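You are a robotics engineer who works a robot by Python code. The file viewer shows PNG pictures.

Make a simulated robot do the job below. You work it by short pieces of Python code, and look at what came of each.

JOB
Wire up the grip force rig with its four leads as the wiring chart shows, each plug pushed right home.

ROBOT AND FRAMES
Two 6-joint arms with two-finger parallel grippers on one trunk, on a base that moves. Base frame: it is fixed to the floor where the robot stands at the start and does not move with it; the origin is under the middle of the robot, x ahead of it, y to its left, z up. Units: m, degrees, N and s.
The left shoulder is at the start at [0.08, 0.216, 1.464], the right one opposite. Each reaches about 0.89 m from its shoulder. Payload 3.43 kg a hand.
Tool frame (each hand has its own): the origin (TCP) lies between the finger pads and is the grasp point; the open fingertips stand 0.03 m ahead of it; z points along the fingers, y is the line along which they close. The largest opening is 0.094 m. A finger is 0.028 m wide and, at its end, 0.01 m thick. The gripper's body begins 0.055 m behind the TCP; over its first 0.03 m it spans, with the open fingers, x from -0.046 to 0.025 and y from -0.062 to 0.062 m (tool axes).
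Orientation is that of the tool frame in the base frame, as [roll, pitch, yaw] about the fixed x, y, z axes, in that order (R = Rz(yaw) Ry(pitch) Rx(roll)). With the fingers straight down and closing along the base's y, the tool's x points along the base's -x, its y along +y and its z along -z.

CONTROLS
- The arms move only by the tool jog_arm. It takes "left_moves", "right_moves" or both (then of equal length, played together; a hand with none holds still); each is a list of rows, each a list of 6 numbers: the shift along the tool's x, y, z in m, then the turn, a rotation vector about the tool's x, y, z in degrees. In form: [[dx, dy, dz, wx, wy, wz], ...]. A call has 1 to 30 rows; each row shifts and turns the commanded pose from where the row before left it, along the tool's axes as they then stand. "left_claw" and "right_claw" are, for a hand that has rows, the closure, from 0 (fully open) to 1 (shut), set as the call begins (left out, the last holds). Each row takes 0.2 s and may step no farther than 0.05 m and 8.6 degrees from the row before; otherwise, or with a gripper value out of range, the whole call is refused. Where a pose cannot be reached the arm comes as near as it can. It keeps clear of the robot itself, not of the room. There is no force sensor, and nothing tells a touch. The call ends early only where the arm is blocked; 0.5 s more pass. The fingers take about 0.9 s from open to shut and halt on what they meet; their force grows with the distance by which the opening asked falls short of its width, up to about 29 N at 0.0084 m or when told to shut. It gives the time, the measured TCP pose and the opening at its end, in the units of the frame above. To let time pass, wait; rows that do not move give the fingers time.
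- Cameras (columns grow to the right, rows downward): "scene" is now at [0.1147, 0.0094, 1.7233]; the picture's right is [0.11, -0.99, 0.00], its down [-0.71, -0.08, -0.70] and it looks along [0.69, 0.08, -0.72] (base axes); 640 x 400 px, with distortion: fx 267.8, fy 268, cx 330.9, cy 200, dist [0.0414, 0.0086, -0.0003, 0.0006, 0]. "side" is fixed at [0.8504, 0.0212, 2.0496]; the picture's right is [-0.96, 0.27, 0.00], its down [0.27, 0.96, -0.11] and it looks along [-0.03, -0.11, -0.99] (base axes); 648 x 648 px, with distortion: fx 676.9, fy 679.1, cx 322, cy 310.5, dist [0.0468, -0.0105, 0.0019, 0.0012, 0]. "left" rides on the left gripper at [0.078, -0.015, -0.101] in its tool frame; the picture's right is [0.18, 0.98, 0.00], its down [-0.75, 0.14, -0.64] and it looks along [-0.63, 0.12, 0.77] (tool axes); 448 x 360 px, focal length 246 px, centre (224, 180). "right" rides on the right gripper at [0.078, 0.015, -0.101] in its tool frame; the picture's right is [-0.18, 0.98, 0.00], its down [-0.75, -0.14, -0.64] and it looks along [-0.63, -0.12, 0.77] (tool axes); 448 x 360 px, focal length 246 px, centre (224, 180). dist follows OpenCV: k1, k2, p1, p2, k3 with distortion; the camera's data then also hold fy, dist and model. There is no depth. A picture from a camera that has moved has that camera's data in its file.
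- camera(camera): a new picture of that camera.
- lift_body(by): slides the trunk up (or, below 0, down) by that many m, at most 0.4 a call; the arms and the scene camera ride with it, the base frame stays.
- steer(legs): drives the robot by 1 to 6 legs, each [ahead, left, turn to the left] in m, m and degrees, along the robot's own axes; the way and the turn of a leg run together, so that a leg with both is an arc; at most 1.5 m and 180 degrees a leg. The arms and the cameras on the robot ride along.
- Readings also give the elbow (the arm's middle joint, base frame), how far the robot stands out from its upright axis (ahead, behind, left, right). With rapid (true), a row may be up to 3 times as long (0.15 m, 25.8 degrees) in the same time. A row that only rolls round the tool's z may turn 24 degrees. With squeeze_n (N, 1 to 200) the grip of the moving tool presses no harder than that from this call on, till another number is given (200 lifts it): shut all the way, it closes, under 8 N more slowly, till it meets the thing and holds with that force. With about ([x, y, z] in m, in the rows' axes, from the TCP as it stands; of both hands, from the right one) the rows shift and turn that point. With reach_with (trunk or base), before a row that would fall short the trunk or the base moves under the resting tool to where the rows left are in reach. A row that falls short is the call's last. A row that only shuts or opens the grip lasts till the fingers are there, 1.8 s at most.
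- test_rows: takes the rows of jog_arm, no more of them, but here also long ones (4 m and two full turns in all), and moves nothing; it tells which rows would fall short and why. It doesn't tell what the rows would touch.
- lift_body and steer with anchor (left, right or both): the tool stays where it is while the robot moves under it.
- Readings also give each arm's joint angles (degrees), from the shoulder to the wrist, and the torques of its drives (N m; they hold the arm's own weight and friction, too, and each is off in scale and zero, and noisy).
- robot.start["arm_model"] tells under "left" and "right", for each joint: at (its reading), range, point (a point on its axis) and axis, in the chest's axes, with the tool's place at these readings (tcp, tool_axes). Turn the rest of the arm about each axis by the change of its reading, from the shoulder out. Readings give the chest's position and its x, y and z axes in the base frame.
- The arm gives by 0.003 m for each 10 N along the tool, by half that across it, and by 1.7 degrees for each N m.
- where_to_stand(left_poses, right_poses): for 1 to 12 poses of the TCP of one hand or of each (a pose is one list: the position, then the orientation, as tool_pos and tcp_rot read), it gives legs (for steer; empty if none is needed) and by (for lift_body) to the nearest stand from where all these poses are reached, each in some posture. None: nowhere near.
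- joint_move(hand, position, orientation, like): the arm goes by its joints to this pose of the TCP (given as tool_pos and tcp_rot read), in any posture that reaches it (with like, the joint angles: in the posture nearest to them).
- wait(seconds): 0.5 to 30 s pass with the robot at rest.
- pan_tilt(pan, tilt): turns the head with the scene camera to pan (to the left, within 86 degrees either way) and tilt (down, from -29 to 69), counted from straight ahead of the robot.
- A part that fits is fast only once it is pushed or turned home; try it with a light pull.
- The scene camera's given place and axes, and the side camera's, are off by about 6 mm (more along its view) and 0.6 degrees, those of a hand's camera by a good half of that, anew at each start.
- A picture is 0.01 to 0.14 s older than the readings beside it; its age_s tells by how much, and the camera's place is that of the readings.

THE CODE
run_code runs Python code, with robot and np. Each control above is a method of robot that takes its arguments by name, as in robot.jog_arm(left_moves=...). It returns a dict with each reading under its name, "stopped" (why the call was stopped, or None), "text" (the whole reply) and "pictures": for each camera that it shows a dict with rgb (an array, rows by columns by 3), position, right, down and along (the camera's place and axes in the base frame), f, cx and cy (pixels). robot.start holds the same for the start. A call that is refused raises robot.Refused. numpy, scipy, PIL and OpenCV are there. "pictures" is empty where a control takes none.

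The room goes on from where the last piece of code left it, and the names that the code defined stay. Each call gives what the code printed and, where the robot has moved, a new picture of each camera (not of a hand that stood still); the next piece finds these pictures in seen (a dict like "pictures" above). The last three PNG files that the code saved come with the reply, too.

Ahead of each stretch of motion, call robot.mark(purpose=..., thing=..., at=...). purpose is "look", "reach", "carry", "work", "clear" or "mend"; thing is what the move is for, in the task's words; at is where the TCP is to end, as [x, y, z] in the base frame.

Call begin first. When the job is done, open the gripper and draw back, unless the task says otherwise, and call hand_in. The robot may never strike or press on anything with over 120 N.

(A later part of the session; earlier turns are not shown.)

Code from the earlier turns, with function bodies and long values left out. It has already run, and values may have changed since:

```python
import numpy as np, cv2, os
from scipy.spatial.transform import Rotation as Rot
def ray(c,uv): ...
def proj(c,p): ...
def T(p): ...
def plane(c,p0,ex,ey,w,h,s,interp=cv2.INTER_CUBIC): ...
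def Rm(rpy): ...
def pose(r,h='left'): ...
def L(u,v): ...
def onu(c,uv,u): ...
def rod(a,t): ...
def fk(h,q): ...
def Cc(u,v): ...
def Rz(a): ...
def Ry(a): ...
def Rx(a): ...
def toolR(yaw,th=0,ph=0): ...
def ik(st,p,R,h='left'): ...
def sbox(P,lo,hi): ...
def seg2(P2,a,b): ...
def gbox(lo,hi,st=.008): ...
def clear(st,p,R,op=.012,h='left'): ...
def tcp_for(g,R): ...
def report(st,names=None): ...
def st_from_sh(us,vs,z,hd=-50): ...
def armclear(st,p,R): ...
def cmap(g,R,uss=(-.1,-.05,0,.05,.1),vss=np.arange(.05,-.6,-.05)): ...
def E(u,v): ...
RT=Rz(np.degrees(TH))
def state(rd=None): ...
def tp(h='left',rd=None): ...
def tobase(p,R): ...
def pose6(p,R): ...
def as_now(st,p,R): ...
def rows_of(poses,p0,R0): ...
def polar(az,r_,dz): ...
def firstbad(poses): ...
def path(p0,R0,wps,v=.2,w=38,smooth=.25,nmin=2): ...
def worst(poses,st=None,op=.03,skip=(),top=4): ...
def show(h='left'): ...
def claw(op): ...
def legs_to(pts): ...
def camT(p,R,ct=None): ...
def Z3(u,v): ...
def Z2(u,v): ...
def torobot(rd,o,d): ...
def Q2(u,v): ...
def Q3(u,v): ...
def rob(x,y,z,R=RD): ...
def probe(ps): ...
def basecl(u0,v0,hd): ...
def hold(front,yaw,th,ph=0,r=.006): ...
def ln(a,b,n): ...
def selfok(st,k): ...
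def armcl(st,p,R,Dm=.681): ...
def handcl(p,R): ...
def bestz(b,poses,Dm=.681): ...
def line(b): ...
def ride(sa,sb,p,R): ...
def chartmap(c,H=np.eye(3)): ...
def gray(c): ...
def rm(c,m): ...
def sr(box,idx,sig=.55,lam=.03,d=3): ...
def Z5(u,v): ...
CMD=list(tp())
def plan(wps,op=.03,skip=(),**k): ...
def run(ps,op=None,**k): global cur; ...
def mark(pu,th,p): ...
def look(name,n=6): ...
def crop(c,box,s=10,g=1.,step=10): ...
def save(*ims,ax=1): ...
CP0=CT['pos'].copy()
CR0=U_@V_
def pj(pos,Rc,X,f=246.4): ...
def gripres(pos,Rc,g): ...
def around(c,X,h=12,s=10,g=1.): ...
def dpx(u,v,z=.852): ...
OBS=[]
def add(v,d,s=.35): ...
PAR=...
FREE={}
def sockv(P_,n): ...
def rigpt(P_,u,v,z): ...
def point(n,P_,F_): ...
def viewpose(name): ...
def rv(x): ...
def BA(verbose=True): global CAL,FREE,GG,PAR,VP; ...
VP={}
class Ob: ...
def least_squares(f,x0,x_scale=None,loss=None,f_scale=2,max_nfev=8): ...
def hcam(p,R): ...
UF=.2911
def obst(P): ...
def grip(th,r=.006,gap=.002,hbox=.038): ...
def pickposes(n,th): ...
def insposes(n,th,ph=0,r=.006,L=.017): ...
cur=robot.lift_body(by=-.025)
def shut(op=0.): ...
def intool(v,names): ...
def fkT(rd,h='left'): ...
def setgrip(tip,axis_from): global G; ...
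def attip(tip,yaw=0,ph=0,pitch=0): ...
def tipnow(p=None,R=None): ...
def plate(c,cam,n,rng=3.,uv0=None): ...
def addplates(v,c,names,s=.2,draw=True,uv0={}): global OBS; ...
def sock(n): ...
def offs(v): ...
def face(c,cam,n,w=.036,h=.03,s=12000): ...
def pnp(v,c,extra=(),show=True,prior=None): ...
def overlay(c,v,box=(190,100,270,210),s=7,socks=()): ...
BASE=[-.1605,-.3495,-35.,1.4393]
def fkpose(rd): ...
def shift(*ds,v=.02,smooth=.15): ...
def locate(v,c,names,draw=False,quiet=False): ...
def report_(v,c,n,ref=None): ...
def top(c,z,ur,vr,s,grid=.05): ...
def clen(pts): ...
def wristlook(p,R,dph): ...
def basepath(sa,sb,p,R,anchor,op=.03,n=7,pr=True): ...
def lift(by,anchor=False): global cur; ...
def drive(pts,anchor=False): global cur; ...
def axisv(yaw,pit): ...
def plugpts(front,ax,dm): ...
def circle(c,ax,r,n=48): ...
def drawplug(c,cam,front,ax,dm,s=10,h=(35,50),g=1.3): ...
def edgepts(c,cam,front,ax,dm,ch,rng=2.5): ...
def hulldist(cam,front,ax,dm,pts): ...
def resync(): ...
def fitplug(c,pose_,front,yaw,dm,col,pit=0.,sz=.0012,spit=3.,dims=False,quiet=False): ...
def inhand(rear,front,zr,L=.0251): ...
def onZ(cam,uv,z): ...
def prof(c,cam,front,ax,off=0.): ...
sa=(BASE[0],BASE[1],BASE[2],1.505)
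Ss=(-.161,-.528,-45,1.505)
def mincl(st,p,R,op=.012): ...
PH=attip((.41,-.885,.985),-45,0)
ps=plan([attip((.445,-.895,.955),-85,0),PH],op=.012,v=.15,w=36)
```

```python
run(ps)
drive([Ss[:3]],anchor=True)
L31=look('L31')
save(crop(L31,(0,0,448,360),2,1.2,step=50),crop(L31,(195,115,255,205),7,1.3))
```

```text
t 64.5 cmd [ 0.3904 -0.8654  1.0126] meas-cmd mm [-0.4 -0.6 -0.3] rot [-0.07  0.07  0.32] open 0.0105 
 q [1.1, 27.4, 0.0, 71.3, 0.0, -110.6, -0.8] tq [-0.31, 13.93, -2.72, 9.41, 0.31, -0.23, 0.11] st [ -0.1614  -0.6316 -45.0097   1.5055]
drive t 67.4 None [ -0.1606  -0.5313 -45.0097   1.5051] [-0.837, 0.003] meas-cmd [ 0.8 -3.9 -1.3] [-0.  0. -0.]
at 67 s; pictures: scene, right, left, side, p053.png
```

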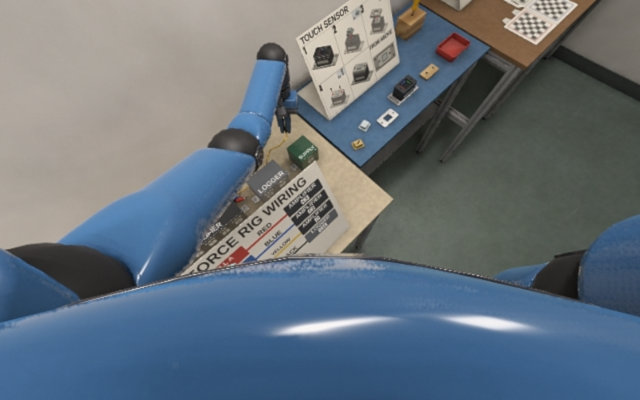

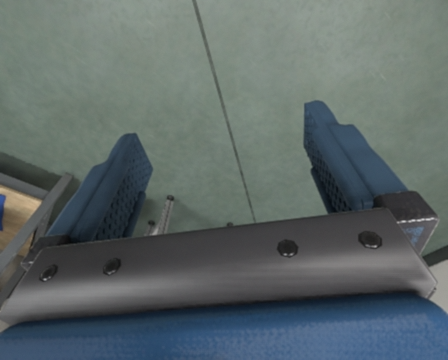

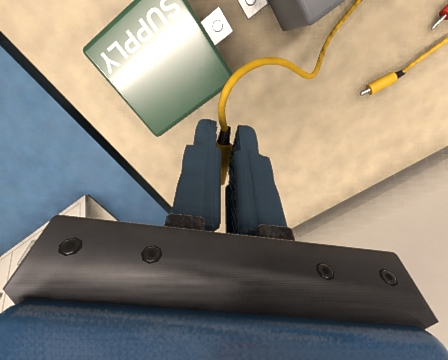

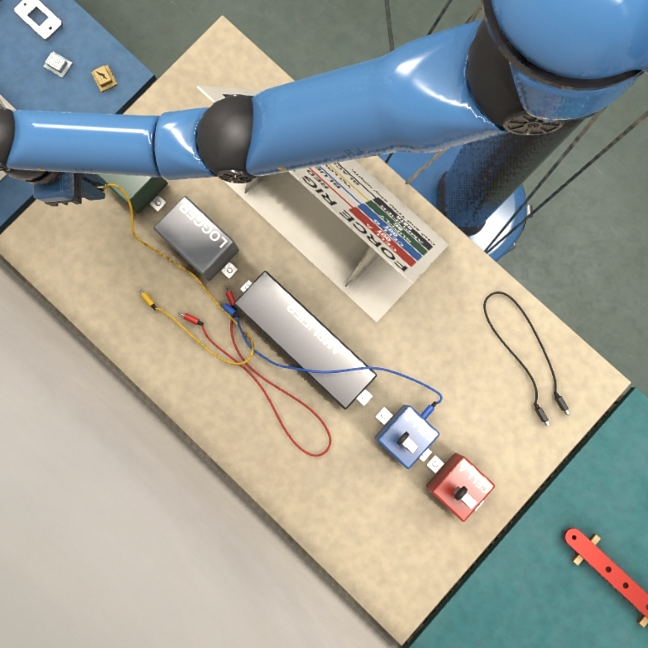

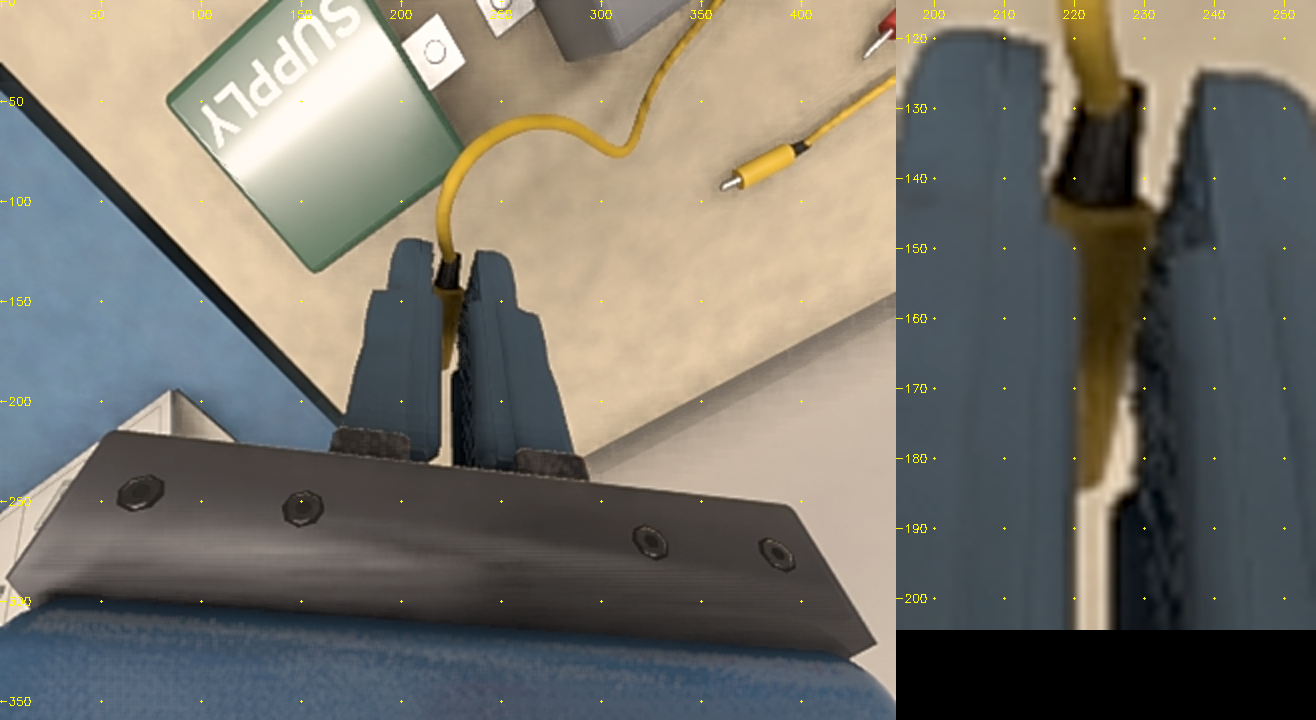

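```python
resync()
pm=tp();cam=hcam(*pm)
for z_ in(.926,.928,.930):
    print(z_,[onZ(cam,uv,z_).round(4) for uv in((83,49.5),(156.5,135.5),(231,76))])
```

```text
fk-cmd [ 0.4 -4.5 -1.1] meas-cmd [ 0.8 -3.9 -1.3]
0.926 [array([ 0.2923, -0.9141,  0.926 ]), array([ 0.3676, -0.9147,  0.926 ]), array([ 0.3653, -0.8395,  0.926 ])]
0.928 [array([ 0.2928, -0.9134,  0.928 ]), array([ 0.3674, -0.9139,  0.928 ]), array([ 0.3651, -0.8396,  0.928 ])]
0.93 [array([ 0.2933, -0.9126,  0.93  ]), array([ 0.3671, -0.9131,  0.93  ]), array([ 0.3649, -0.8396,  0.93  ])]
at 67 s; pictures: none, as the robot has not moved
```

```python
def fresh():
    global cur
    rd=robot.test_rows(left_moves=[[0,0,0,0,0,0]])
    if 'chest position' in rd:
        cur=rd;s_=state();print('state',np.array(s_),'BASE',np.array(BASE),'meas-cmd',((tp()[0]-CMD[0])*1000).round(1))
    else: print(rd.keys())
fresh()
```

```text
dict_keys(['stopped', 'text', 'every row is in reach', 'pictures'])
at 67 s; pictures: scene, side
```

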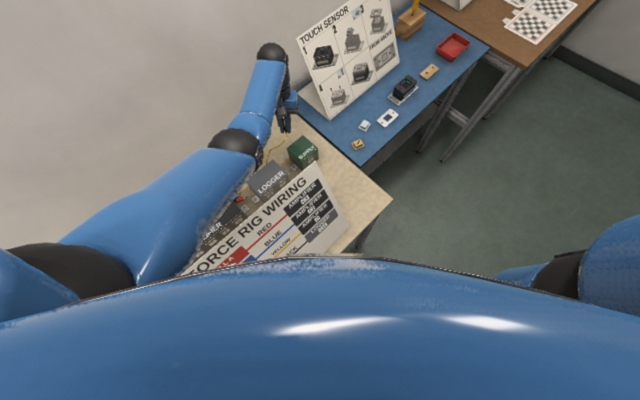

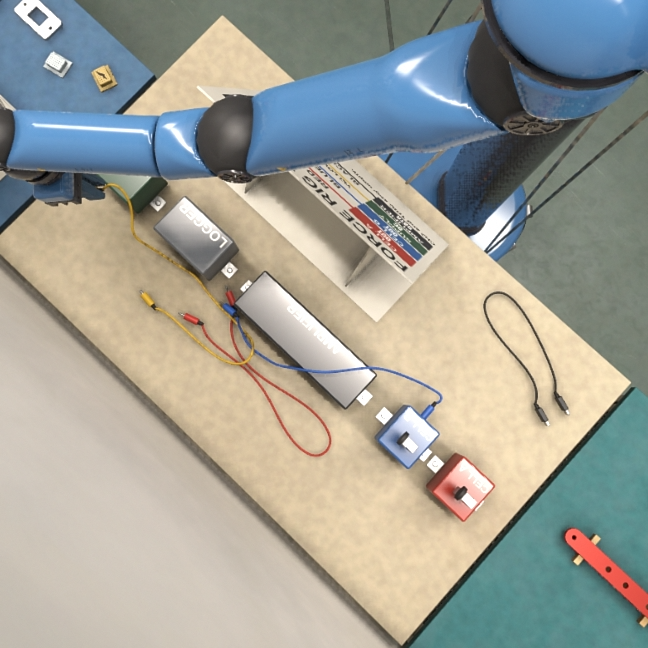

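```python
rd=robot.camera(camera='left');print([k for k in rd.keys()])
def camtcp(c):
    Rc=RT.T@np.stack([c['right'],c['down'],c['along']],1);R=Rc@CR0.T;return T(c['position'])-R@CP0,R
pm=camtcp(rd['pictures']['left']);print(((pm[0]-CMD[0])*1000).round(1))
CMD[0]=CMD[0]+[.0005,-.003,-.001]
PAR['vsup']=-.8765
X=sock('sup');print(X)
Pin=attip(X+[-.012,0,0],0,-8.5)
for dph in(-10,-12,-14):
    Pl=wristlook(*Pin,dph);print(dph,tipnow(*Pl),mincl(tuple(BASE),*Pl));cam=hcam(*Pl);print([proj(cam,point('sup.'+k,PAR,FREE)).round(0) for k in('BL','BR','TR','TL')])
```

```text
['stopped', 'text', 'taken', 'pictures']
[ 2.3 -4.1 -2.5]
[ 0.2901 -0.8765  0.8904]
-10 [ 0.2781 -0.8378  0.8997] (0.661, (0.0167, 'fore', 'chart'))
[array([166., 194.]), array([129., 195.]), array([131., 214.]), array([172., 211.])]
-12 [ 0.2781 -0.8303  0.9024] (0.661, (0.0167, 'fore', 'chart'))
[array([154., 193.]), array([116., 195.]), array([117., 214.]), array([159., 210.])]
-14 [ 0.2781 -0.8229  0.9053] (0.661, (0.0167, 'fore', 'chart'))
[array([141., 193.]), array([102., 196.]), array([103., 215.]), array([146., 210.])]
at 67 s; pictures: none, as the robot has not moved
```

```python
st=tuple(BASE)
for tip,ph in[((.276,-.832,.912),-22),((.276,-.834,.912),-23),((.276,-.84,.945),-25),((.276,-.84,.945),-28),((.30,-.85,.965),-22),((.30,-.85,.965),-26),((.34,-.865,.975),-14),((.34,-.865,.975),-18)]:
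    P_=attip(tip,0,ph);k,c_=clear(st,*P_,.012);cam=hcam(*P_)
    print(tip,ph,round(k['D'],3),k['q'].round(0),c_[:2],[proj(cam,point('sup.'+k,PAR,FREE)).round(0).tolist() for k in('BL','TR')])
```

```text
(0.276, -0.832, 0.912) -22 0.661 [ -18.   35.   42.    1. -102.   66.] [(0.0208, 'fore', 'chart'), (0.0279, 'finger', 'box')] [[153.0, 189.0], [119.0, 209.0]]
(0.276, -0.834, 0.912) -23 0.666 [ -19.   37.   39.    1. -101.   66.] [(0.0249, 'fore', 'chart'), (0.0278, 'finger', 'box')] [[155.0, 189.0], [122.0, 209.0]]
(0.276, -0.84, 0.945) -25 0.66 [ -19.   37.   43.    0. -108.   67.] [(0.0358, 'finger', 'box'), (0.0368, 'fore', 'chart')] [[152.0, 169.0], [124.0, 184.0]]
(0.276, -0.84, 0.945) -28 0.671 [ -20.   41.   35.   -1. -107.   68.] [(0.0357, 'finger', 'box'), (0.0451, 'fore', 'chart')] [[148.0, 170.0], [122.0, 186.0]]
(0.3, -0.85, 0.965) -22 0.655 [ -17.   38.   46.    1. -109.   64.] [(0.0286, 'finger', 'box'), (0.0513, 'fore', 'chart')] [[164.0, 133.0], [138.0, 141.0]]
(0.3, -0.85, 0.965) -26 0.67 [ -18.   43.   36.   -1. -108.   65.] [(0.0278, 'finger', 'box'), (0.066, 'fore', 'chart')] [[157.0, 134.0], [133.0, 143.0]]
(0.34, -0.865, 0.975) -14 0.652 [ -13.   39.   48.    3. -105.   59.] [(0.0383, 'finger', 'box'), (0.0627, 'fore', 'chart')] [[197.0, 88.0], [172.0, 88.0]]
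(0.34, -0.865, 0.975) -18 0.665 [ -13.   43.   39.    1. -104.   60.] [(0.0373, 'finger', 'box'), (0.079, 'fore', 'chart')] [[189.0, 86.0], [165.0, 87.0]]
at 67 s; pictures: none, as the robot has not moved
```

```python
wp=[attip((.34,-.865,.975),-14,-14),attip((.285,-.843,.965),0,-24),attip((.273,-.834,.945),0,-25),attip((.275,-.832,.912),0,-23)]
ps=plan(wp,op=.012,v=.13,w=34)
print([np.round(tipnow(*q),3).tolist() for q in ps])
```

```text
n 12 Dmax 0.664 qmin [ -19.   36.   40.   -1. -111.    8.] qmax [ -7.  44.  50.   1. -98.  66.]
   [('fore', 'chart', 0.0222, 11), ('finger', 'box', 0.0288, 11), ('body', 'box', 0.0355, 11), ('block', 'box', 0.048, 11)]
every row is in reach
[[0.407, -0.887, 0.983], [0.398, -0.884, 0.982], [0.384, -0.88, 0.98], [0.371, -0.875, 0.978], [0.356, -0.87, 0.976], [0.341, -0.865, 0.975], [0.322, -0.857, 0.971], [0.3, -0.849, 0.967], [0.283, -0.841, 0.957], [0.275, -0.834, 0.936], [0.275, -0.832, 0.918], [0.275, -0.832, 0.912]]
at 67 s; pictures: scene, side
```

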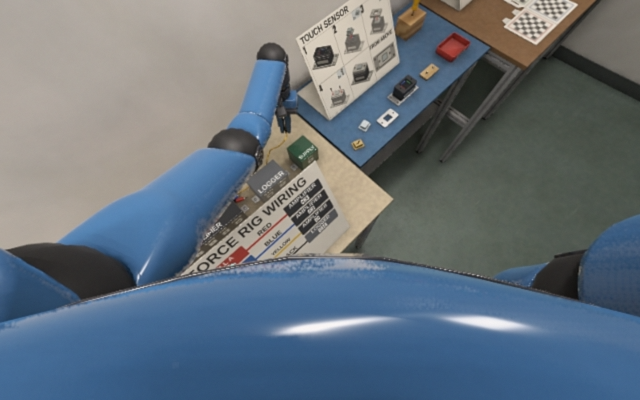

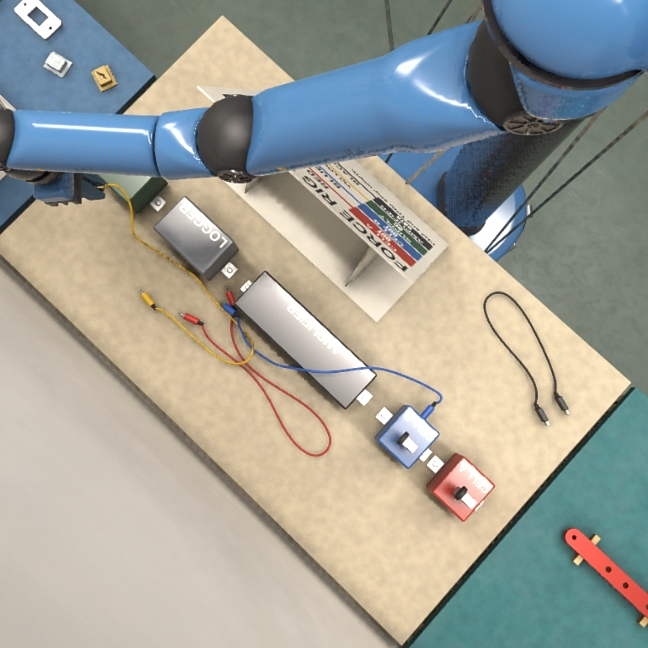

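```python
run(ps)
L32=look('L32');resync()
save(crop(L32,(0,0,448,360),2,1.2,step=50),crop(L32,(195,115,255,205),7,1.3))
save(crop(L32,(90,140,200,230),10,1.3))
```

```text
t 70.6 cmd [ 0.2472 -0.8428  0.9374] meas-cmd mm [-0.3  0.1 -0.6] rot [-0.28  0.24  0.3 ] open 0.0105 
 q [-18.5, 36.0, 0.0, 39.9, 1.3, -101.7, 66.1] tq [-0.37, 14.91, -2.5, 8.95, 0.35, -0.52, 0.13] st [ -0.1601  -0.53   -45.0041   1.5052]
fk-cmd [-1.   0.1 -0.6] meas-cmd [-0.3  0.1 -0.6]
at 71 s; pictures: scene, left, side, p054.png, p055.png
```

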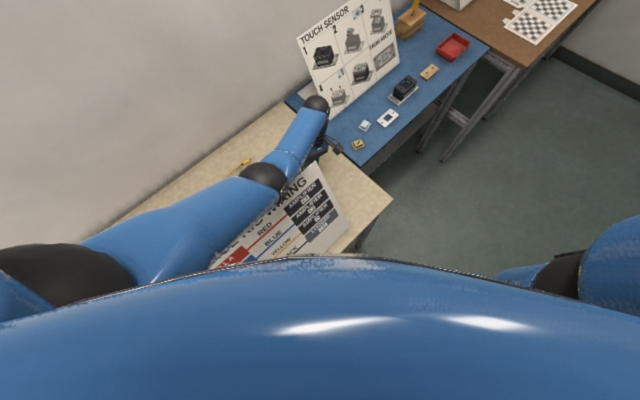

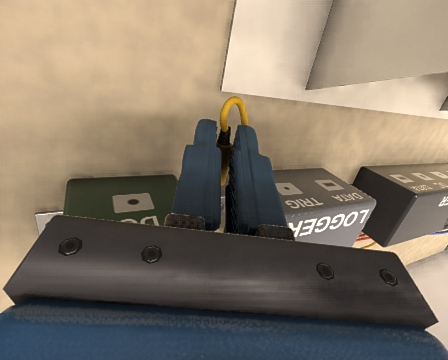

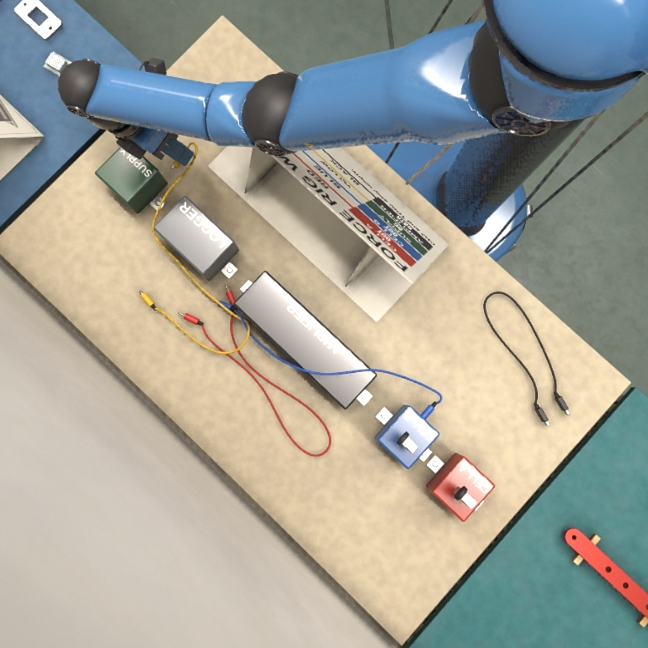

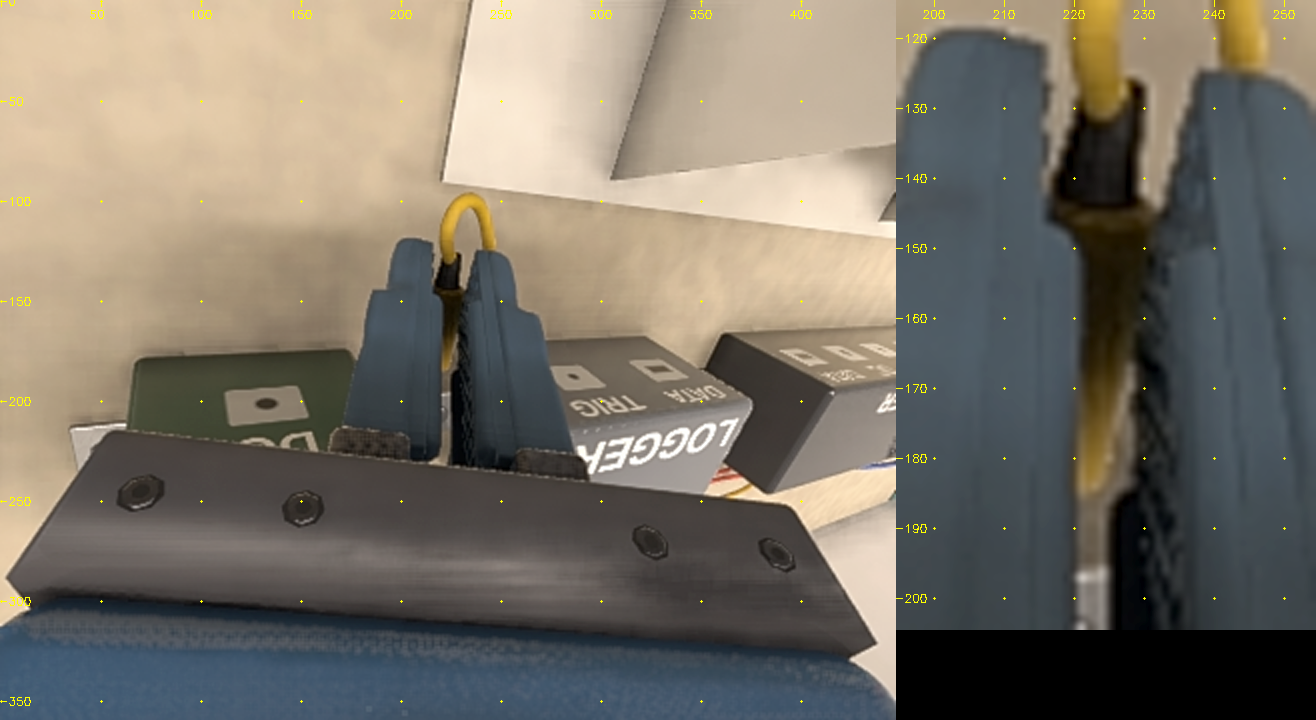

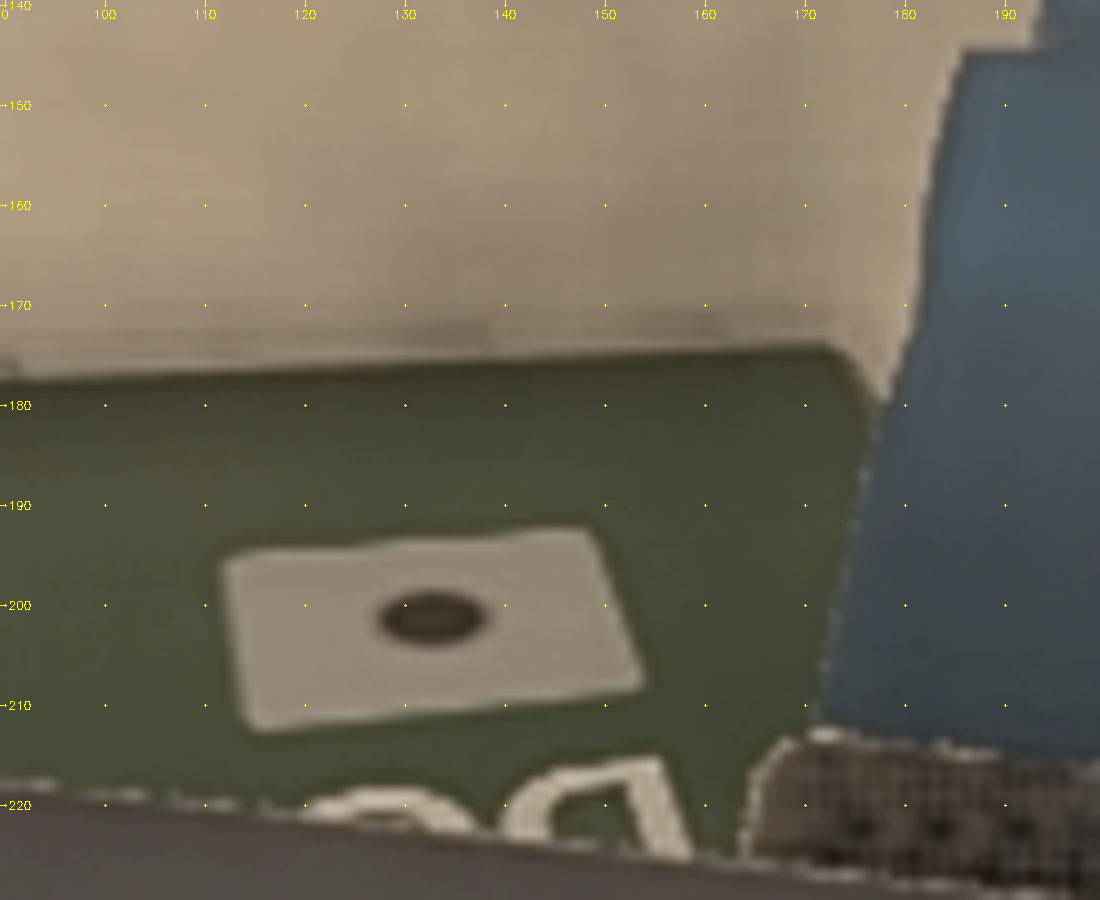

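```python
VP['L32']=L32['cmd']
addplates('L32',L32,['sup','l1','l2','DATA','DC'],uv0={'sup':(132.5,201.5),'l1':(328.5,185),'l2':(285,188)})
cam=hcam(*CMD)
for o_ in OBS:
    if o_[0]=='L32':
        oo,dd=ray(cam,o_[2]);Xp=oo+dd*(point(o_[1],PAR,FREE)[0]-oo[0])/dd[0]
        print(o_[1],o_[2].round(2),(proj(cam,point(o_[1],PAR,FREE))-o_[2]).round(2),Xp.round(4))
save(crop(L32,(260,150,448,250),7,1.3))
```

```text
L32 sup [24, 24, 24, 24]; L32 l1 [24, 24, 24, 24]; L32 l2 [24, 21, 24, 24]; L32 DATA [24, 24, 24, 15]; L32 DC [20, 23, 22, 24]; 
sup.BL [148.46 192.33] [ 3.81 -1.55] [ 0.2901 -0.8674  0.8819]
sup.BR [111.57 195.04] [ 4.44 -1.54] [ 0.2901 -0.8914  0.8817]
sup.TR [114.19 212.67] [ 4.75 -1.59] [ 0.2901 -0.8913  0.9018]
sup.TL [154.37 208.54] [ 4.12 -1.62] [ 0.2901 -0.8674  0.902 ]
l1.BL [330.23 179.26] [-2.98 -1.6 ] [ 0.2904 -0.6823  0.8838]
l1.BR [312.39 179.72] [-1.74 -0.82] [ 0.2904 -0.7063  0.882 ]
l1.TR [327.71 190.26] [-2.13 -0.94] [ 0.2904 -0.7061  0.9025]
l1.TL [344.63 188.6 ] [-2.06 -1.08] [ 0.2904 -0.6824  0.9028]
l2.BL [289.91 182.28] [ 1.24 -1.92] [ 0.2903 -0.7371  0.8834]
l2.BR [274.03 182.58] [-2.87 -0.71] [ 0.2903 -0.7549  0.8818]
l2.TR [279.55 195.21] [ 5.21 -1.6 ] [ 0.2903 -0.7638  0.9021]
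l2.TL [303.58 193.02] [ 1.91 -1.59] [ 0.2903 -0.7371  0.9027]
DATA.BL [399.87 173.79] [ 0.18 -1.59] [ 0.2906 -0.553   0.884 ]
DATA.BR [388.34 174.61] [ 0.98 -1.61] [ 0.2906 -0.578   0.8838]
DATA.TR [403.71 182.35] [ 1.57 -1.44] [ 0.2906 -0.578   0.9032]
DATA.TL [414.1  181.22] [ 1.88 -1.43] [ 0.2906 -0.5552  0.9032]
DC.BL [419.96 172.43] [ 0.21 -1.74] [ 0.2907 -0.5051  0.8846]
DC.BR [408.71 172.52] [ 2.12 -1.13] [ 0.2907 -0.5297  0.8826]
DC.TR [424.83 179.87] [ 1.88 -1.21] [ 0.2907 -0.5291  0.9028]
DC.TL [434.65 179.41] [ 1.31 -1.73] [ 0.2907 -0.507   0.9042]
at 71 s; pictures: p056.png, p057.png
```

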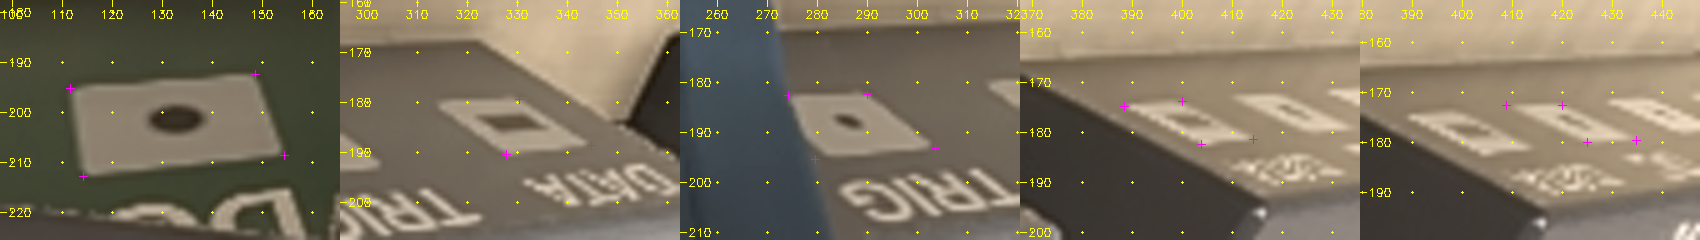

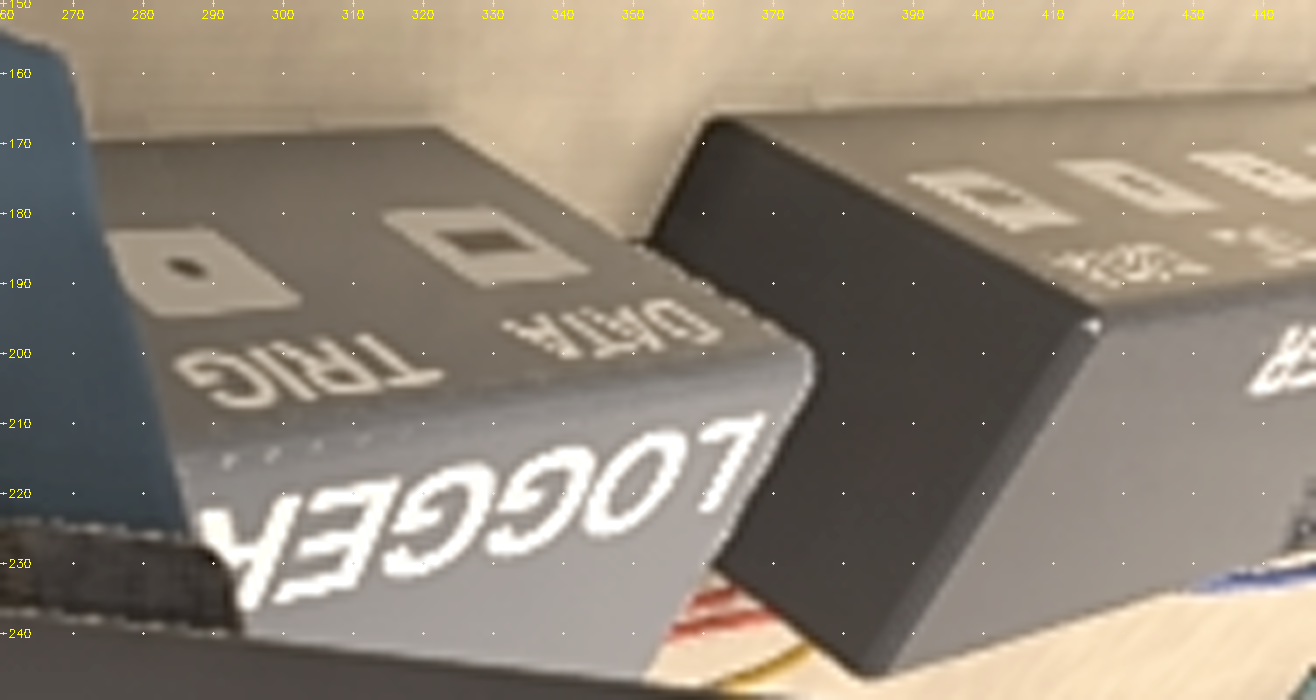

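```python
OBS=[o for o in OBS if not(o[0]=='L32' and o[1] in('l2.BR','l2.TR'))]
OBS=[(o[0],o[1],o[2],.5) if o[0]=='L32' and o[1][0]=='D' else o for o in OBS]
PAR['vsup']=-.8794;PAR['vl1']=-.6943;PAR['vl2']=-.749
old=dict(PAR);BA()
print('VP-cmd',((VP['L32'][0]-CMD[0])*1000).round(2),Rot.from_matrix(VP['L32'][1]@CMD[1].T).as_rotvec(degrees=True).round(2))
print('tip by VP',tipnow(*VP['L32']),'cmd',tipnow(),'sock',sock('sup'))
```

```text
cost 181.5207767898857 cal mm [-0.8332  0.9193  2.971 ] deg [-0.1751  0.1508  0.0891] sd [0.4069 0.2161 0.6892] [0.0562 0.1071 0.0705] ztip 0.02983683571177567
{'UF': (0.2916, 0.5), 'yaw': (-0.0013, 1.1), 'ZS': (0.8901, 0.7), 'ZT': (0.8513, 0.8), 'vA': (-0.1027, 0.5), 'vB': (-0.2227, 0.4), 'vM': (-0.4586, 0.7), 'pitch': (0.0503, 0.2), 'pw': (0.0242, 0.1), 'ph': (0.0204, 0.1), 'ut': (0.3314, 0.5), 'cu': (0.1803, 1.1), 'cz': (1.1152, 2.0), 'rj': (0.006, 0.2), 'u0': (-0.0075, 1.1), 'vsup': (-0.8789, 1.0), 'vl1': (-0.6906, 0.8), 'vl2': (-0.746, 0.8)}
{'tAl': [-0.0559], 'tAr': [-0.1498], 'tBr': [-0.2698], 'tMl': [-0.316], 'tLl': [-0.6459], 'tSl': [-0.8259], 'CTL': [-0.3883], 'CTR': [-0.8104], 'TFR': [-0.9915], 'TFL': [0.0054], 'cb': [0.22, -0.389], 'gus': [0.2093, -0.4734], 'CBR': [0.0253, -0.8076], 'TBR': [0.5873, -0.9903], 'y1': [0.5105, -0.8522], 'y2': [0.4708, -0.8441], 'y1tail': [0.5146, -0.8282], 'y2tail': [0.475, -0.8212], 'b1tip': [0.5198, -0.4382], 'b1tail': [0.53, -0.4863], 'b2tip': [0.4818, -0.4461], 'b2tail': [0.4919, -0.4943], 'r1tip': [0.4478, -0.6582], 'r1tail': [0.4497, -0.609], 'r2tip': [0.4085, -0.6572], 'r2tail': [0.4106, -0.6075], 'b1fr': [0.5226, -0.4519], 'b1re': [0.5279, -0.4767]}
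[(1.08, 'L32', 'DC.BR'), (1.02, 'L32', 'DATA.BL'), (0.94, 'S3', 'CBR'), (0.91, 'L32', 'l1.BL'), (0.88, 'S5', 'CBR'), (0.87, 'L32', 'DC.BL'), (0.77, 'S3', 'TFR'), (0.72, 'D', 'r2tip')]
L2 [ 0.6  0.5 -0.6] [-0.01  0.   -0.01]
L3 [-0.4  1.   1.8] [0.03 0.05 0.01]
L32 [-0.   0.2  0.5] [ 0.15 -0.06 -0.12]
L4 [ 1.  -0.1 -0.3] [-0.01 -0.08  0.03]
L5 [ 0.7  0.3 -0.4] [ 0.01 -0.02 -0.  ]
L6 [-0.4  0.9 -0. ] [-0.01 -0.03 -0.05]
L7 [ 0.2 -0.2 -0.2] [-0.05 -0.1  -0.03]
L8 [-1.6 -0.1  1.3] [-0.02 -0.08 -0.01]
D [-0.3  4.1  4.1] [-0.15  0.35 -0.02]
VP-cmd [-0.29  0.25 -0.03] [-0.13  0.18  0.18]
tip by VP [ 0.2746 -0.8317  0.9119] cmd [ 0.275 -0.832  0.912] sock [ 0.291  -0.8789  0.8901]
at 71 s; pictures: none, as the robot has not moved
```

```python
X=sock('sup');print(proj(hcam(*VP['L32']),X))
off=tipnow()-tipnow(*VP['L32'])
PHI=-8.5
Pa=attip(X+off+[-.011,.006,.002],0,PHI-2);Pb=attip(X+off+[-.004,0,0],0,PHI)
ps=plan([Pa,Pb],op=.012,v=.06,w=20)
print([np.round(tipnow(*q)-X,4).tolist() for q in ps])
for d_ in(.0095,.021): print(mincl(tuple(BASE),*attip(X+off+[d_,0,0],0,PHI)))
```

```text
[132.6956 201.6988]
n 7 Dmax 0.667 qmin [ -19.   36.   38.    1. -101.   62.] qmax [-17.  37.  40.   7. -88.  66.]
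   [('finger', 'box', 0.014, 6), ('fore', 'chart', 0.0228, 3), ('finger', 'table', 0.032, 6), ('body', 'box', 0.0327, 6)]
every row is in reach
[[-0.0157, 0.0447, 0.0208], [-0.0147, 0.0373, 0.0172], [-0.0134, 0.0272, 0.0123], [-0.0118, 0.0163, 0.0071], [-0.0089, 0.007, 0.003], [-0.0051, 0.0012, 0.0007], [-0.0036, -0.0003, 0.0001]]
(0.672, (0.001, 'finger', 'box'))
(0.677, (-0.0089, 'finger', 'box'))
at 71 s; pictures: scene, side
```

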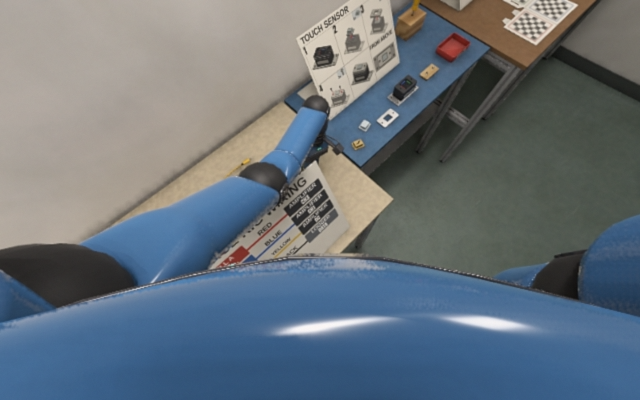

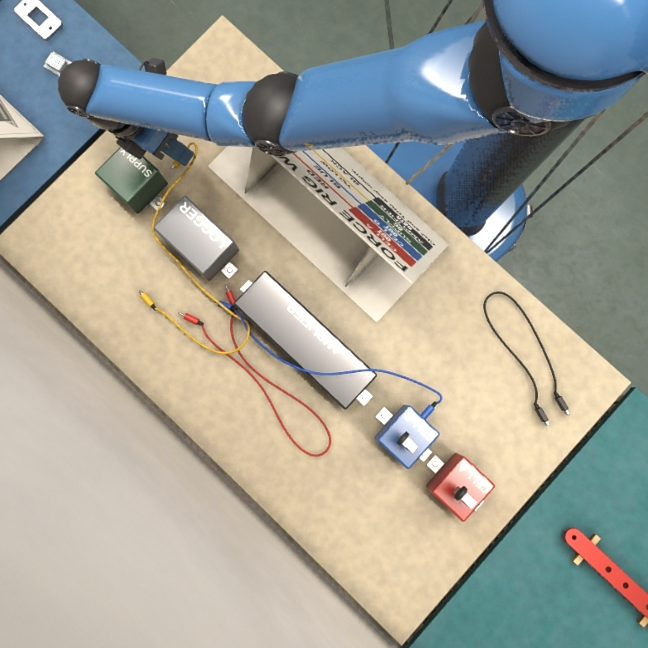

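```python
run(ps)
L33=look('L33');resync()
VP['L33']=CMD[0].copy(),CMD[1].copy()
save(crop(L33,(0,0,448,360),2,1.2,step=50),overlay(L33,'L33',box=(185,110,265,230),s=6,socks=['sup']))
```

```text
t 72.3 cmd [ 0.2597 -0.8832  0.9175] meas-cmd mm [0.6 1.8 0.2] rot [-0.38 -0.08  0.18] open 0.0105 
 q [-16.9, 36.0, 0.0, 39.0, 6.9, -87.8, 61.9] tq [-0.35, 14.86, -2.46, 8.85, 0.54, -0.24, 0.13] st [ -0.1601  -0.53   -45.0041   1.5052]
fk-cmd [ 0.1 -0.6  0.7] meas-cmd [0.6 1.8 0.2]
at 72 s; pictures: scene, left, side, p058.png
```

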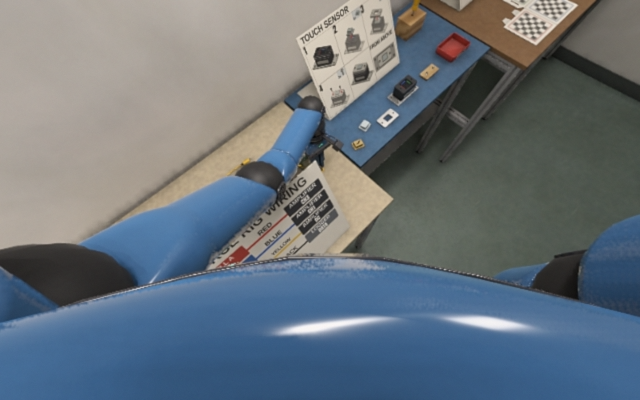

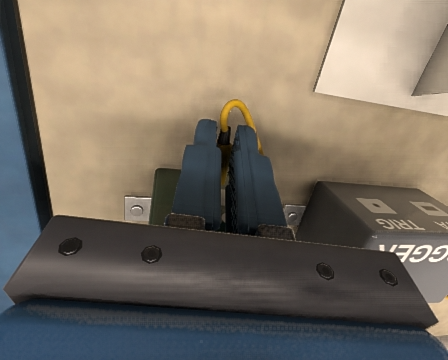

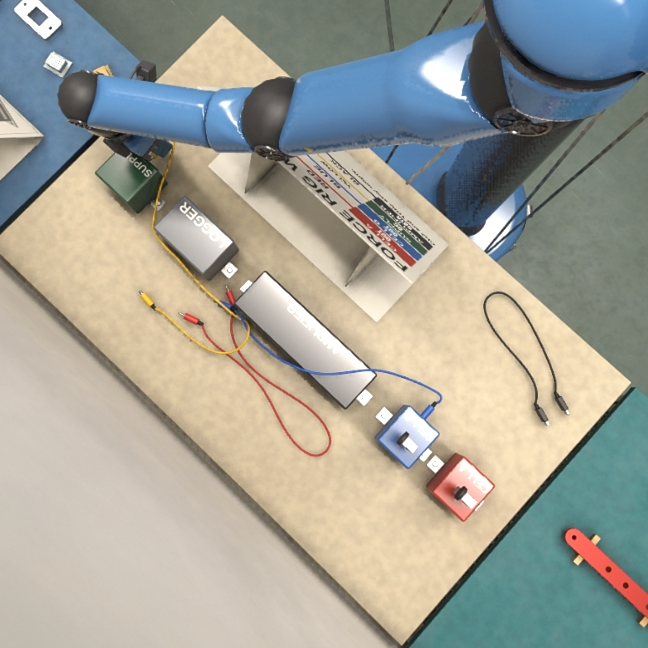

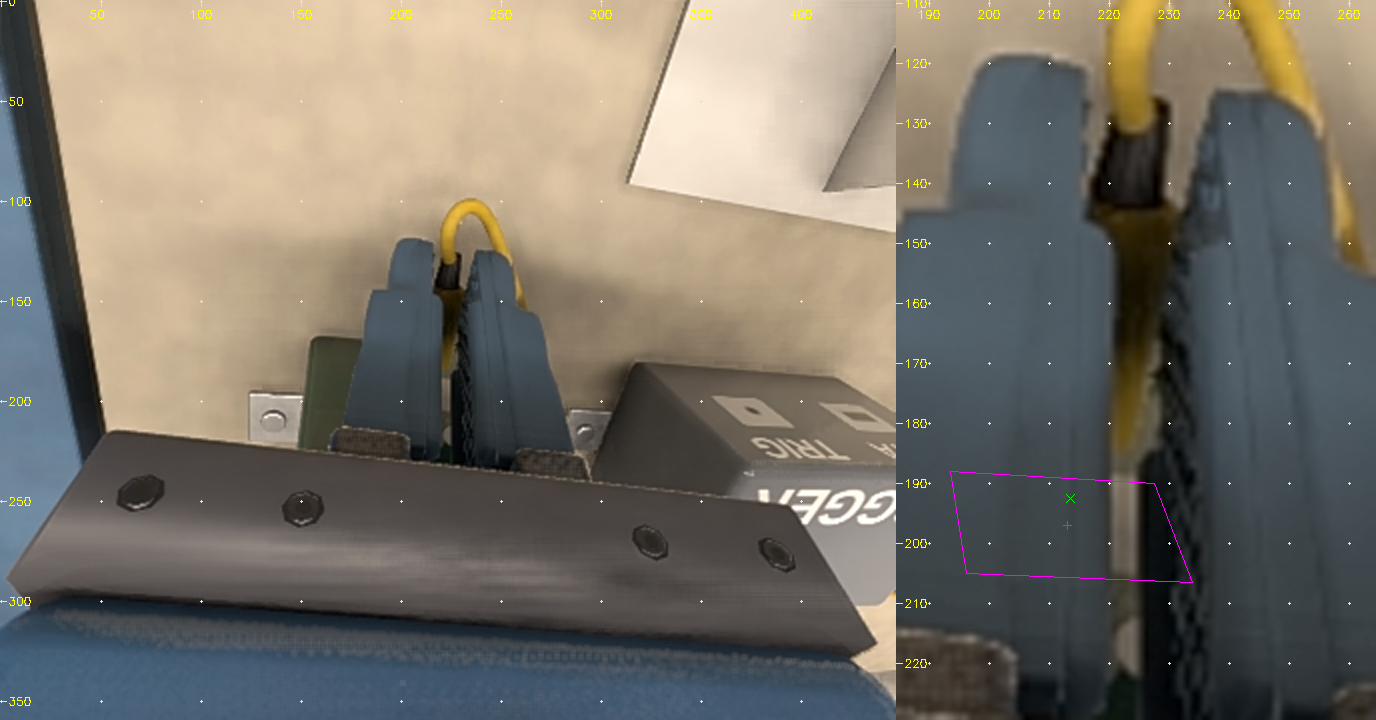

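```python
addplates('L33',L33,['l1','l2'],draw=False)
def corner(c,uv,w=3):
    g=cv2.cvtColor(c['rgb'],cv2.COLOR_RGB2GRAY).astype(np.float32);q=np.array([[uv]],np.float32)
    return cv2.cornerSubPix(g,q,(w,w),(-1,-1),(3,40,.001))[0,0].astype(float)
q32=corner(L32,(220.5,90));q33=corner(L33,(313,91.5));print(q32,q33)
FREE['cbR']=[.22,-.811,.853];add('L32',{'cbR':q32},.4);add('L33',{'cbR':q33},.4)
BA(False)
for v_,c_ in(('L32',L32),('L33',L33)):
    print(v_,((VP[v_][0]-c_['cmd'][0])*1000).round(2),Rot.from_matrix(VP[v_][1]@c_['cmd'][1].T).as_rotvec(degrees=True).round(2));report_(v_,c_,'sup')
print(FREE['cbR'],sock('sup'),sock('l1'),sock('l2'))
save(crop(L32,(205,75,240,105),12),crop(L33,(298,76,333,106),12))
```

```text
L33 l1 [24, 24, 20, 19]; L33 l2 [24, 24, 24, 24]; 
[220.7284  90.1709] [313.6814  91.1439]
L32 [-0.25  0.44 -0.14] [-0.09  0.18  0.2 ]
tip-socket mm [-16.29  47.15  21.66]  cmd tip-socket [-15.9  46.6  21.9]
L33 [0.36 0.59 0.39] [-0.31 -0.03  0.08]
tip-socket mm [-3.13 -0.03  0.48]  cmd tip-socket [-3.5 -0.5  0.1]
[np.float64(0.21925330809888754), np.float64(-0.8099459958780542), np.float64(0.853673534969581)] [ 0.2909 -0.8786  0.8901] [ 0.2912 -0.6903  0.8901] [ 0.2911 -0.7461  0.8901]
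at 72 s; pictures: p059.png
```

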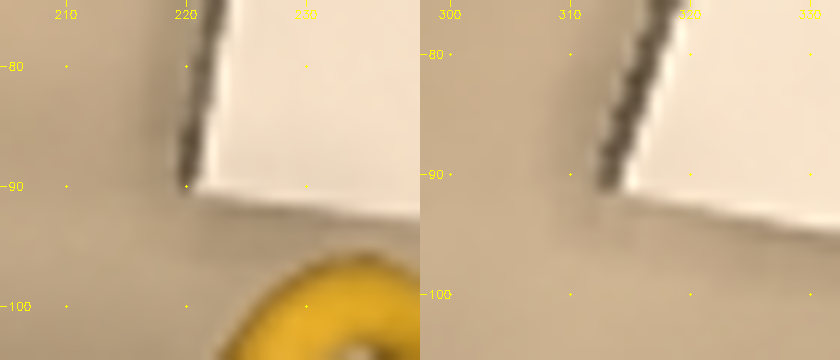

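```python
X=sock('sup');off=tipnow()-tipnow(*VP['L33']);off[0]=0
P1=attip(X+off+[.012,0,0],0,PHI,-.6)
mark('work','yellow lead plug into SUPPLY DC',attip(X+[.0095,0,0],0,PHI)[0])
run(path(*CMD,[attip(X+off+[-.001,0,0],0,PHI),P1],v=.016,smooth=.15))
L34=look('L34');resync()
def relpose(v,c,names,prev,extra={}):
    "pose of a view from the rig's plates, with the joint readings as a loose prior"
    m=tp('left',c['rd']);f_=fkpose(c['rd']);m=((m[0]+f_[0])/2,m[1]);VP[v]=m
    addplates(v,c,names,draw=False)
    for n,_ in extra.items():
        uv=proj(hcam(*m),point(n,PAR,FREE));add(v,{n:corner(c,uv)},.4)
    pnp(v,c,prior=m,show=True)
relpose('L34',L34,['l1','l2'],'L33',{'cbR':1});report_('L34',L34,'sup')
save(crop(L34,(0,0,448,360),2,1.2,step=50),overlay(L34,'L34',box=(185,110,265,230),s=6,socks=['sup']))
```

```text
t 73.8 cmd [ 0.2749 -0.8832  0.9167] meas-cmd mm [-3.9  0.3  0.2] rot [-0.38  0.52  0.27] open 0.0105 
 q [-15.7, 38.1, 0.0, 34.8, 6.7, -85.9, 60.6] tq [4.14, 15.94, -2.54, 10.31, -1.61, 0.65, 0.15] st [ -0.1623  -0.5297 -45.0152   1.5058]
fk-cmd [-2.9  0.3 -0.2] meas-cmd [-3.9  0.3  0.2]
L34 l1 [24, 24, 10, 9]; L34 l2 [24, 24, 24, 24]; 
L34 d mm [-0.7   0.7   1.17] deg [ 0.05  0.04 -0.05] rms px 0.37
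tip-socket mm [7.62 0.42 0.49]  cmd tip-socket [12.  -0.5 -0.4]
at 74 s; pictures: scene, left, side, p060.png
```

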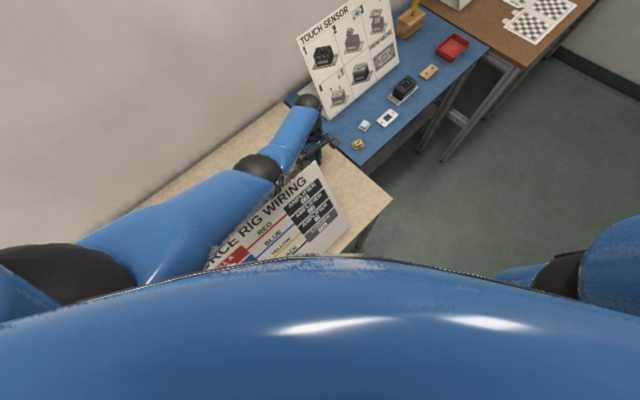

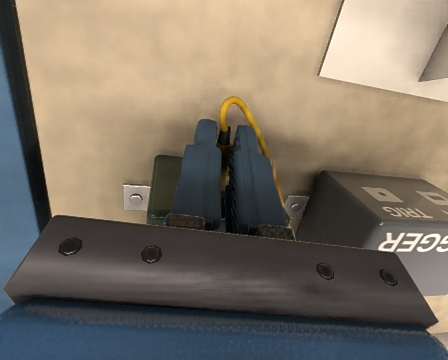

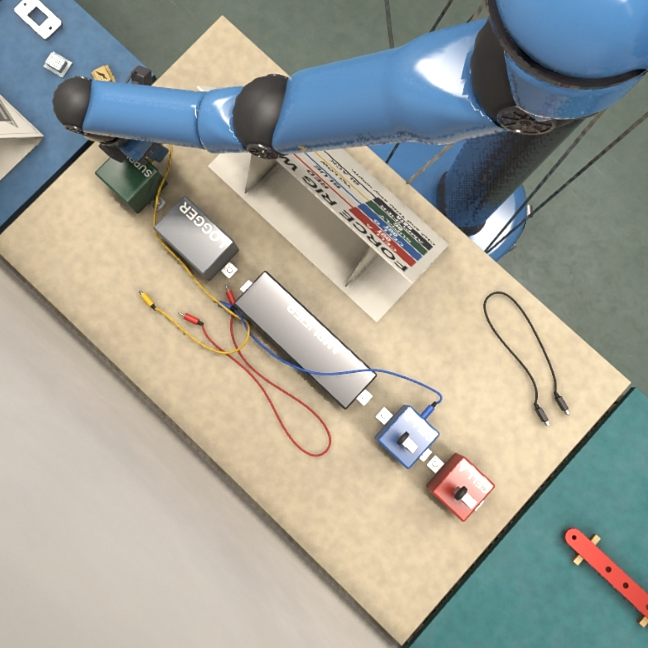

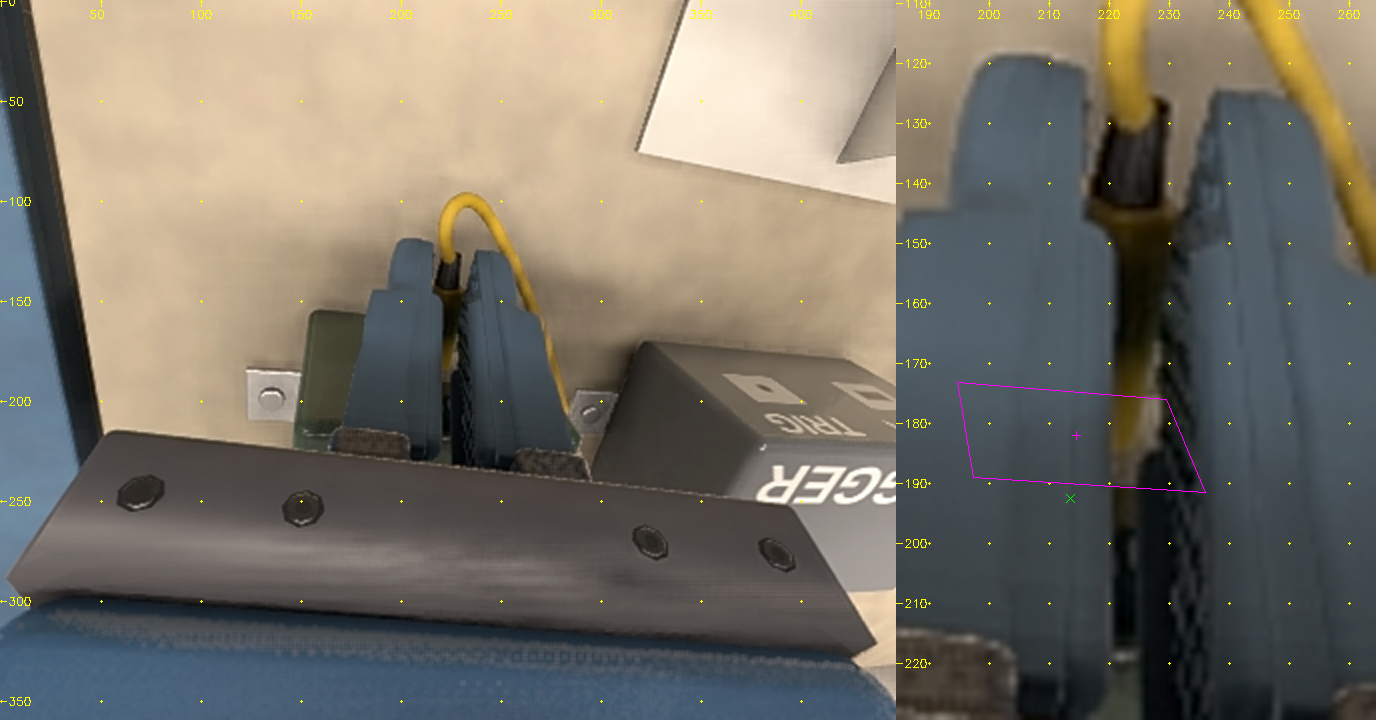

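```python
run(path(*CMD,[attip(X+off+[.0185,0,0],0,PHI,-1.2)],v=.014,smooth=.15))
L35=look('L35');resync()
relpose('L35',L35,['l2'],'L34',{'cbR':1});report_('L35',L35,'sup')
save(overlay(L34,'L34',box=(185,110,265,230),s=6,socks=['sup']),overlay(L35,'L35',box=(185,110,265,230),s=6,socks=['sup']))
```

```text
t 74.7 cmd [ 0.2811 -0.8831  0.9164] meas-cmd mm [-9.6  0.1  0.4] rot [-0.08  1.02  0.29] open 0.0105 
 q [-15.5, 38.9, 0.0, 33.2, 6.6, -85.3, 60.3] tq [9.52, 17.47, -2.34, 12.33, -4.09, 1.46, 0.13] st [ -0.1656  -0.531  -45.0444   1.5047]
fk-cmd [-6.7  0.2 -0.3] meas-cmd [-9.6  0.1  0.4]
L35 l2 [24, 24, 24, 24]; 
L35 d mm [-1.57  0.71  1.25] deg [-0.03  0.09 -0.02] rms px 0.15
tip-socket mm [8.27 0.48 0.35]  cmd tip-socket [18.5 -0.5 -0.4]
at 75 s; pictures: scene, side, p061.png
```

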